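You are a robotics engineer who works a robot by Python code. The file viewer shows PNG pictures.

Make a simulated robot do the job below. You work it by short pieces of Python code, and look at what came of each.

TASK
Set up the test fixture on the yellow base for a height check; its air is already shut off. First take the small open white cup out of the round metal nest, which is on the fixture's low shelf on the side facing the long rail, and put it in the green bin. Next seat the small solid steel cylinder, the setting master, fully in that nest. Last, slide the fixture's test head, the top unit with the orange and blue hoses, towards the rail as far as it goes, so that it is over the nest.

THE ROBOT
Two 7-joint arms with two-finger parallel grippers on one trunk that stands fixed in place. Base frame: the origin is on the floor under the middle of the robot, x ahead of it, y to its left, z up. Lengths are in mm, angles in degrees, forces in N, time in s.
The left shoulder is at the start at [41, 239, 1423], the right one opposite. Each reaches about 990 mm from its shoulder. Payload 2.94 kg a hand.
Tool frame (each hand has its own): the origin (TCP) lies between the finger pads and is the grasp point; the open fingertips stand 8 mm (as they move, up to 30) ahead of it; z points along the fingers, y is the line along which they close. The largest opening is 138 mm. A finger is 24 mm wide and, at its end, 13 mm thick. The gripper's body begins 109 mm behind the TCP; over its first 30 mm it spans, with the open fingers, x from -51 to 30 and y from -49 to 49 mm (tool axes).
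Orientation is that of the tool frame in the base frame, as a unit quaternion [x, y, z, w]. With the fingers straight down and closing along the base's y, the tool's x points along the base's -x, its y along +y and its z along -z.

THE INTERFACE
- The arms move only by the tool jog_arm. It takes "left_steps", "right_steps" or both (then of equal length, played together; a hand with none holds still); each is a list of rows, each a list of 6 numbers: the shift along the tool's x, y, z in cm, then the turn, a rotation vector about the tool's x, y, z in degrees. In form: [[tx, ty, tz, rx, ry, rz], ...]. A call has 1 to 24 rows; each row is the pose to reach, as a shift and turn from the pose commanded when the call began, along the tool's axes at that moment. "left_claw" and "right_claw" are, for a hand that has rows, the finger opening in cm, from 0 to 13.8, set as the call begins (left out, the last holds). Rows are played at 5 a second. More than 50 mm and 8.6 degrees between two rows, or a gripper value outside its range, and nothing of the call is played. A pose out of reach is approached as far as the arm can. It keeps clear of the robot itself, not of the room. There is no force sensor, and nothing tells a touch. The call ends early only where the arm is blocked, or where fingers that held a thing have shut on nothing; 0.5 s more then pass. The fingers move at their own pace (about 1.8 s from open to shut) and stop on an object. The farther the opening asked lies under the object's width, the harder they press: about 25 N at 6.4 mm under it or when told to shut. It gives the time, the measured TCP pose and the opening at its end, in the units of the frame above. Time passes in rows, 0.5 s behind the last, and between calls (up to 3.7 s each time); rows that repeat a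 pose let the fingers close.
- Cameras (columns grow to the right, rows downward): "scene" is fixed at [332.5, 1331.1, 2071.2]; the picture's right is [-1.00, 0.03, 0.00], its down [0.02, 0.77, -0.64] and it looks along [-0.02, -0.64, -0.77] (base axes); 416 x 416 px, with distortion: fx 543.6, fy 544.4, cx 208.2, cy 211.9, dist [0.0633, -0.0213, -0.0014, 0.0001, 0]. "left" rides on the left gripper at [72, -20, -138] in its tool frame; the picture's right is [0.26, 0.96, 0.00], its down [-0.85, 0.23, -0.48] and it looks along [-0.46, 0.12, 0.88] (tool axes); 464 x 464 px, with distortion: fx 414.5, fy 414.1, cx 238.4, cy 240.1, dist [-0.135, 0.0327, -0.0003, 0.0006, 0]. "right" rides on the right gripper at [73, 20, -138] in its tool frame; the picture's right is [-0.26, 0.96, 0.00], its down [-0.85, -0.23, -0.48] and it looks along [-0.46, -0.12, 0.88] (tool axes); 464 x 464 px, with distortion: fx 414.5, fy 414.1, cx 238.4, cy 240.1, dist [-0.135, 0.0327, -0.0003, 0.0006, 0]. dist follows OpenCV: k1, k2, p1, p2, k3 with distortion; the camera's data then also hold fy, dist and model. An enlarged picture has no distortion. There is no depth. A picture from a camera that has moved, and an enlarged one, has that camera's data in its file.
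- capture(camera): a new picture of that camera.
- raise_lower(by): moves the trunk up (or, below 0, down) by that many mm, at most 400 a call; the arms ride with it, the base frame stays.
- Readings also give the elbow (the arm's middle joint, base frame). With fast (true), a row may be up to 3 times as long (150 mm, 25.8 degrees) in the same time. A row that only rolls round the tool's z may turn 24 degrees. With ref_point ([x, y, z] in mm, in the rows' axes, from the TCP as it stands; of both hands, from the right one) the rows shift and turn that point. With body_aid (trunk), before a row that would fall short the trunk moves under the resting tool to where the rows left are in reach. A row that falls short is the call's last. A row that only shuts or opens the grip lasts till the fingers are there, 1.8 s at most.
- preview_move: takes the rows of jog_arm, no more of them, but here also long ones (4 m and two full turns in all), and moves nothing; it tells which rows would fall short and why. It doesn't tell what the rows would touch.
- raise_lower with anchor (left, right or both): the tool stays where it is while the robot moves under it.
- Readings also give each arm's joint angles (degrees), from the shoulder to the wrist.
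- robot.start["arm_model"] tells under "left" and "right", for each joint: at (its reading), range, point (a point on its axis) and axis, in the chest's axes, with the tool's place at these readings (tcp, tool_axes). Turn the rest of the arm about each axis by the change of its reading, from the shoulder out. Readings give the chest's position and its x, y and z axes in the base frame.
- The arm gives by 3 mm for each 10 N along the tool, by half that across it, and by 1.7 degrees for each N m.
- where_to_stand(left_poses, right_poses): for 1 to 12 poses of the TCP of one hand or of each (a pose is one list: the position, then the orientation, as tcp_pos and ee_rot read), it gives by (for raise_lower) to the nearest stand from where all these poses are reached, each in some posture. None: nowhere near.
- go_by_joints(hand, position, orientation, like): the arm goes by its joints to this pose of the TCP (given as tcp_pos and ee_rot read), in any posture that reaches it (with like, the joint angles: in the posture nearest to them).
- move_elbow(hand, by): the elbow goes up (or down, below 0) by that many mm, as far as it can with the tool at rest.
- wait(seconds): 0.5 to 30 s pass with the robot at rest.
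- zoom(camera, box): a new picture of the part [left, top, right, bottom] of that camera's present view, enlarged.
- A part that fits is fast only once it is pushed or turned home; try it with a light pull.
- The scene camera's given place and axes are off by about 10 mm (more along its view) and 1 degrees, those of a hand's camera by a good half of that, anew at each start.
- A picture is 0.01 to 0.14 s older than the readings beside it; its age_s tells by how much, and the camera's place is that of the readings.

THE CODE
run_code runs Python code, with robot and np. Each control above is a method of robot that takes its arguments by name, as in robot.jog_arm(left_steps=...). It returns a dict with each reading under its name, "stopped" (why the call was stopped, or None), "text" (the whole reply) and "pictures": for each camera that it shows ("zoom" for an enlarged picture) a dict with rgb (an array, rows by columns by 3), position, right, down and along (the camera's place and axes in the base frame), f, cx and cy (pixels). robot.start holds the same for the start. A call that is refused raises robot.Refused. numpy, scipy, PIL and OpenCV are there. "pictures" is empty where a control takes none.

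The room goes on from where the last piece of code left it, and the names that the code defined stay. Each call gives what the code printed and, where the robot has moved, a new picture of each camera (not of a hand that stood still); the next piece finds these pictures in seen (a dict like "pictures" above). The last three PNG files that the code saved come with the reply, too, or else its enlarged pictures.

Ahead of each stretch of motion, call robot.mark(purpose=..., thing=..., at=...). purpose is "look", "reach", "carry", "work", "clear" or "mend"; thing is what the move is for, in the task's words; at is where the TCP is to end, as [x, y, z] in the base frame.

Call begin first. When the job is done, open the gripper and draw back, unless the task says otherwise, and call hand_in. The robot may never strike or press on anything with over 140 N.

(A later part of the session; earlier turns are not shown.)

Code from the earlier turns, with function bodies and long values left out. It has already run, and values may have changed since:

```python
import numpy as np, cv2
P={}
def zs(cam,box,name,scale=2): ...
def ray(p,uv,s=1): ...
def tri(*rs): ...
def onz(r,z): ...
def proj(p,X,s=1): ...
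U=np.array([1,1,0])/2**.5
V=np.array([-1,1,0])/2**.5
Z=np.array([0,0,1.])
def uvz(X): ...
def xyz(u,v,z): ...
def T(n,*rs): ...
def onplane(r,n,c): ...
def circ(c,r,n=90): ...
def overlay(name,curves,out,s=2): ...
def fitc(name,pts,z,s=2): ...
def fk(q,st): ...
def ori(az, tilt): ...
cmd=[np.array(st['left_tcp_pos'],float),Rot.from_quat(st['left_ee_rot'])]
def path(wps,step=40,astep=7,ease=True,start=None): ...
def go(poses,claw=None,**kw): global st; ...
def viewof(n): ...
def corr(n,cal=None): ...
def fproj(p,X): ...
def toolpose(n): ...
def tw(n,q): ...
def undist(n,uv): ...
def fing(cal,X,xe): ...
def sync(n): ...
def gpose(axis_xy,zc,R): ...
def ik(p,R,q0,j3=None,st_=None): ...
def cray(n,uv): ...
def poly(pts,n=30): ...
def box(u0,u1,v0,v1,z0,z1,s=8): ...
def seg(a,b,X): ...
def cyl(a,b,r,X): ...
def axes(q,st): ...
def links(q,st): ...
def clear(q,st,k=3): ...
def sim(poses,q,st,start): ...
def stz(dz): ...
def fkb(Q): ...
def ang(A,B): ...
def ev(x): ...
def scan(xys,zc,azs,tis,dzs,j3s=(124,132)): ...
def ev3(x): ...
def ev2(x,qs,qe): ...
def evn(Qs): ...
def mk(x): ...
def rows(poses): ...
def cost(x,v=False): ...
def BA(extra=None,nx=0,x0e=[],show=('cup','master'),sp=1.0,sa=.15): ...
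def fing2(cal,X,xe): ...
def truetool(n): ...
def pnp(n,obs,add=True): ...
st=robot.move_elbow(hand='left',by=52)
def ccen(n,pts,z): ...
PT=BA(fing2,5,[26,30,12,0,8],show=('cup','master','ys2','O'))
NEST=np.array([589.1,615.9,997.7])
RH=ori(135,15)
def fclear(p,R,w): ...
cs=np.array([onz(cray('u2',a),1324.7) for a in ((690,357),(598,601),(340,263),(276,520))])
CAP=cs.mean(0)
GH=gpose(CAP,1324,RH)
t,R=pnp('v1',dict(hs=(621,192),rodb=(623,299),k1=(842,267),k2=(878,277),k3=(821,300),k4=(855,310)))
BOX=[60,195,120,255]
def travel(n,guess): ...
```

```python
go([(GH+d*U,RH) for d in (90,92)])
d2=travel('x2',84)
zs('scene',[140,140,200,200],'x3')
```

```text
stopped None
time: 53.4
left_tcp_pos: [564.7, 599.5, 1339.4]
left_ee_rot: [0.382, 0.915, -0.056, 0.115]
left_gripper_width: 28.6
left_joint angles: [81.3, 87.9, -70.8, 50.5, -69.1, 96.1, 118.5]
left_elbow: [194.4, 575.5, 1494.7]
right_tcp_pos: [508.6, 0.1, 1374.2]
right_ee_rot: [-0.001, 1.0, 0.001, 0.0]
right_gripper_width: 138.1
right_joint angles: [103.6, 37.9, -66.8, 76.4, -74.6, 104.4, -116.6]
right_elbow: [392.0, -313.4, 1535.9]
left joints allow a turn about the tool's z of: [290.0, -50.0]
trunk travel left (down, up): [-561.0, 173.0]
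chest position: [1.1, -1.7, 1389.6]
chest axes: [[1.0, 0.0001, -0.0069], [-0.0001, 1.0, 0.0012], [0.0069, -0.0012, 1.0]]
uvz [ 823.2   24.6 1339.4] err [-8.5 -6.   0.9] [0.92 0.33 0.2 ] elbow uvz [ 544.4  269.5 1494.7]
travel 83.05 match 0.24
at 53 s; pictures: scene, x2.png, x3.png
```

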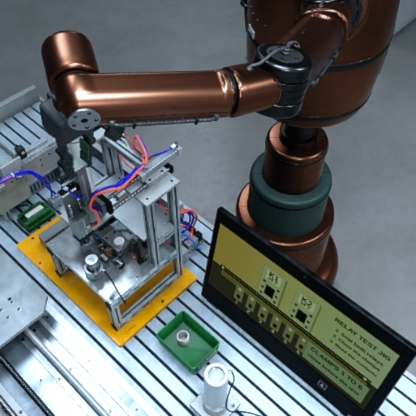

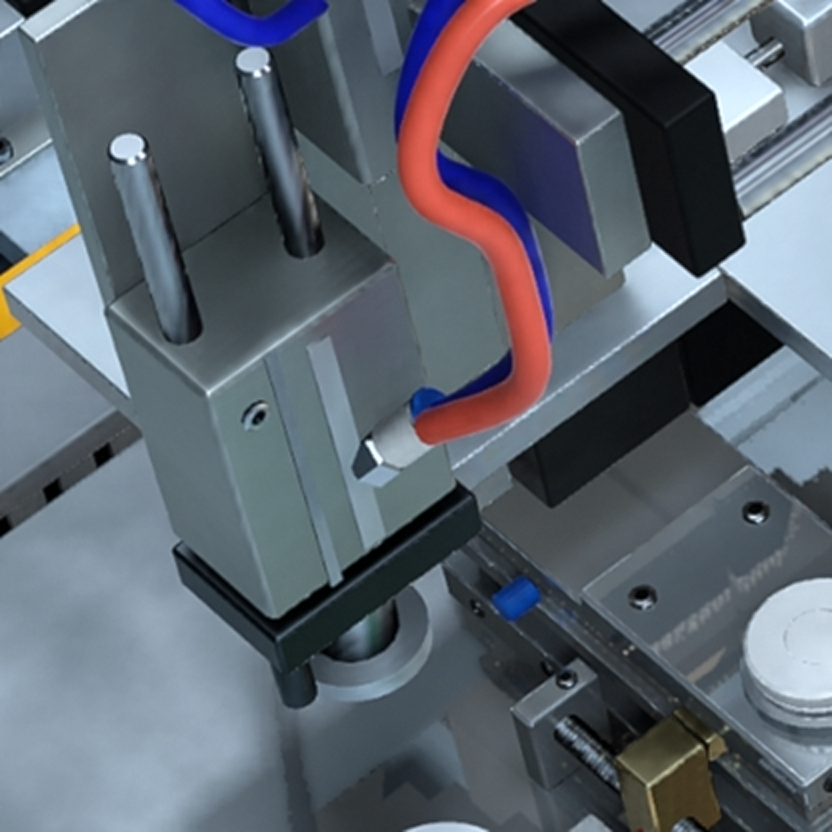

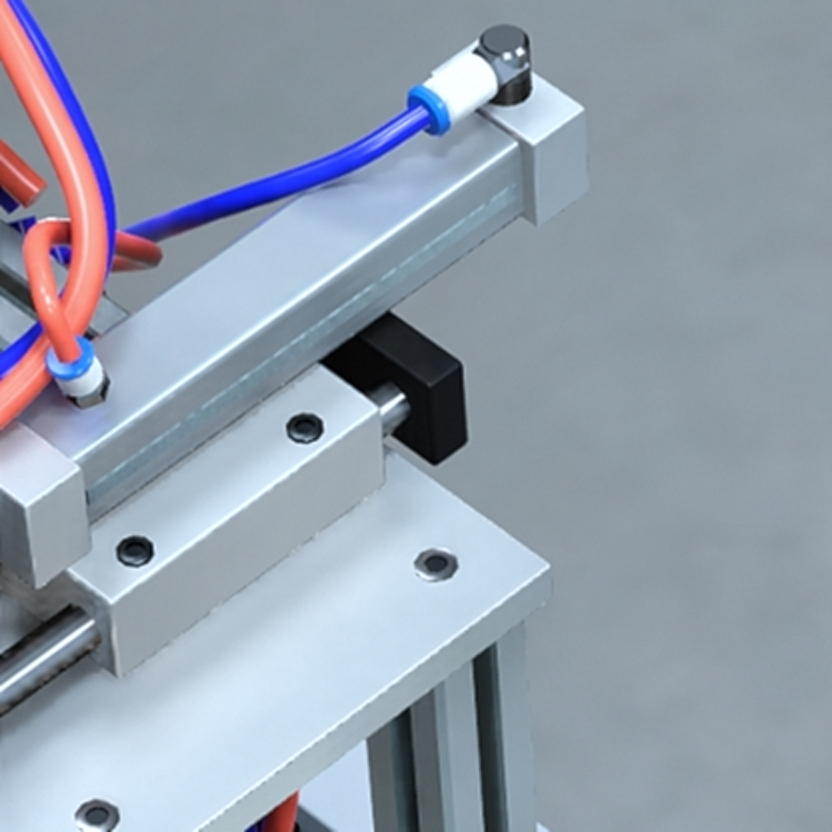

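```python
E=xyz(745,150,1440)
robot.mark(purpose='clear',thing="fixture's test head",at=E.tolist())
g=GH+85.5*U
out=[(g,RH)]*3+[(g+[0,0,z],RH) for z in (10,32)]
out+=path([(g+xyz(-8,22,62),RH),(E,RH)],start=out[-1],step=40)
go(out,claw=60)
d3=travel('y0',83)
zs('scene',[20,110,240,390],'y1')
zs('scene',[72,240,118,286],'y2')
print('master picture change',np.abs(P['y2']['rgb'][130:220,120:232].astype(float)-P['u3']['rgb'][130:220,120:232]).mean())
print('probe disc',uvz(onplane(cray('y0',(360,632)),V,19)),'nest',uvz(NEST))
```

```text
stopped None
time: 56.1
left_tcp_pos: [418.3, 635.1, 1439.4]
left_ee_rot: [0.382, 0.915, -0.05, 0.118]
left_gripper_width: 59.4
left_joint angles: [86.0, 107.3, -66.6, 63.7, -67.8, 107.7, 118.0]
left_elbow: [74.2, 597.2, 1527.9]
right_tcp_pos: [510.4, -0.1, 1373.1]
right_ee_rot: [0.0, 1.0, 0.0, -0.001]
right_gripper_width: 138.1
right_joint angles: [103.6, 37.9, -66.8, 76.4, -74.6, 104.4, -116.6]
right_elbow: [392.0, -313.4, 1535.9]
left joints allow a turn about the tool's z of: [290.0, -50.0]
trunk travel left (down, up): [-561.0, 173.0]
chest position: [3.2, 1.1, 1388.8]
chest axes: [[1.0, -0.0001, -0.0084], [0.0001, 1.0, -0.0005], [0.0084, 0.0005, 1.0]]
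uvz [ 744.9  153.3 1439.4] err [-2.4  2.2 -0.6] [0.16 0.27 0.3 ] elbow uvz [ 474.8  369.8 1527.9]
travel 83.2 match 0.36
master picture change 4.097222222222222
probe disc [ 851.8   19.  1101.6] nest [852.1  19.  997.7]
at 56 s; pictures: scene, left, y0.png, y1.png, y2.png
```

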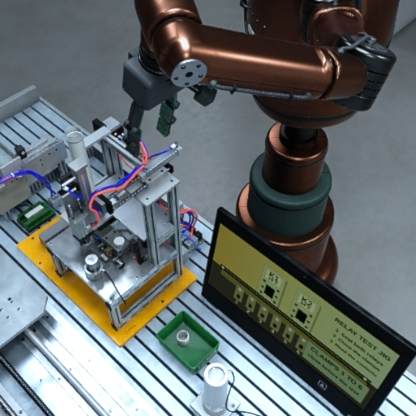

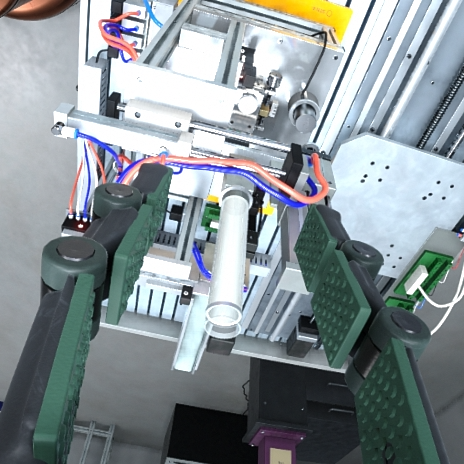

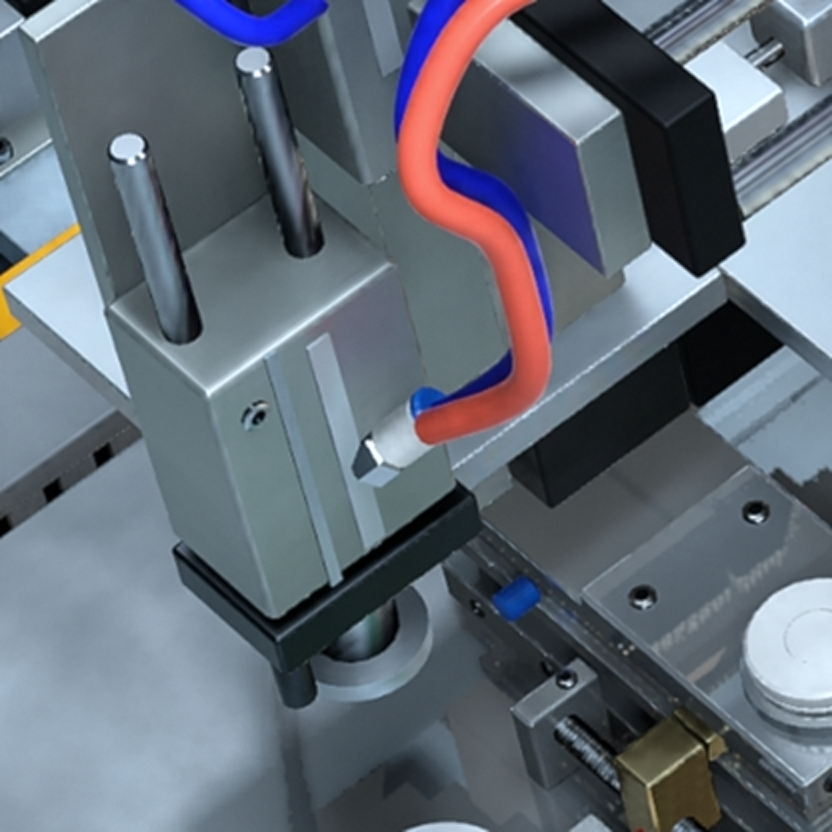

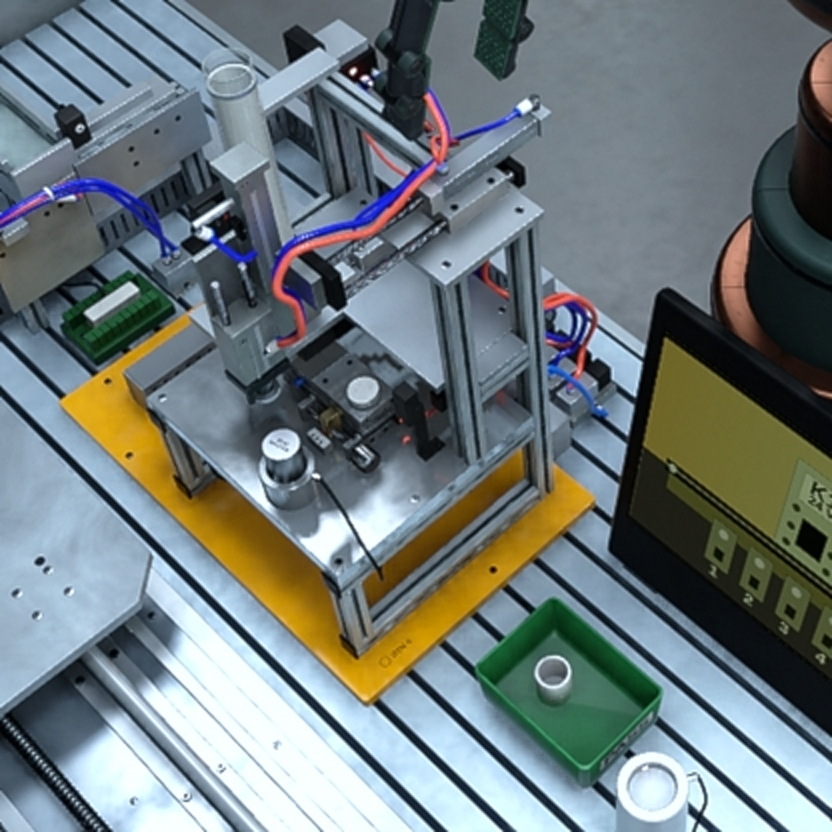

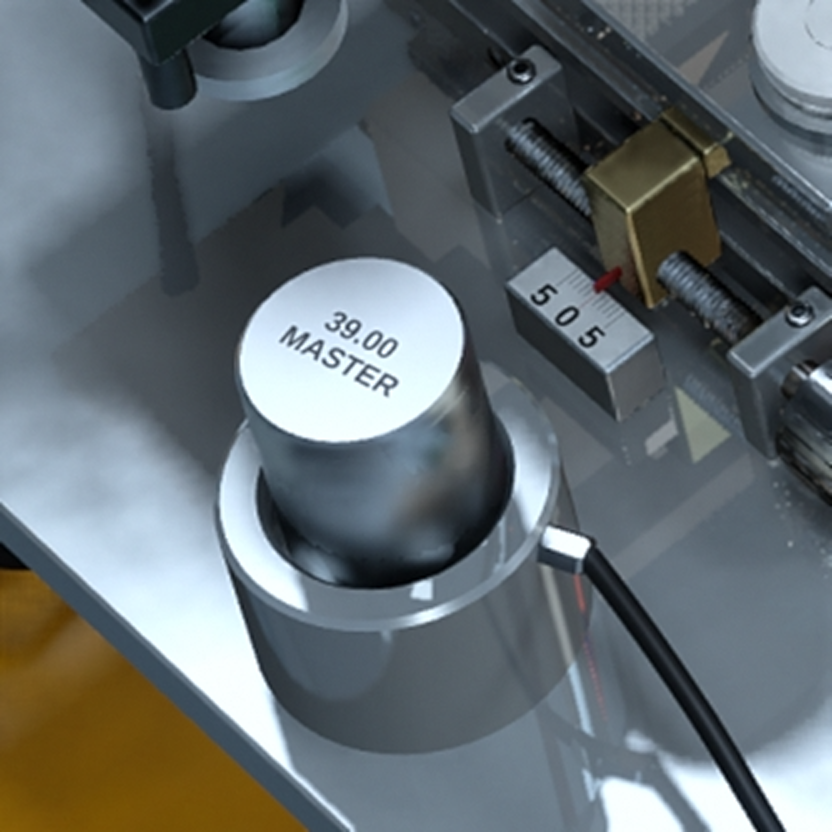

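Request:
hand_in()

```text
Handed in.
```

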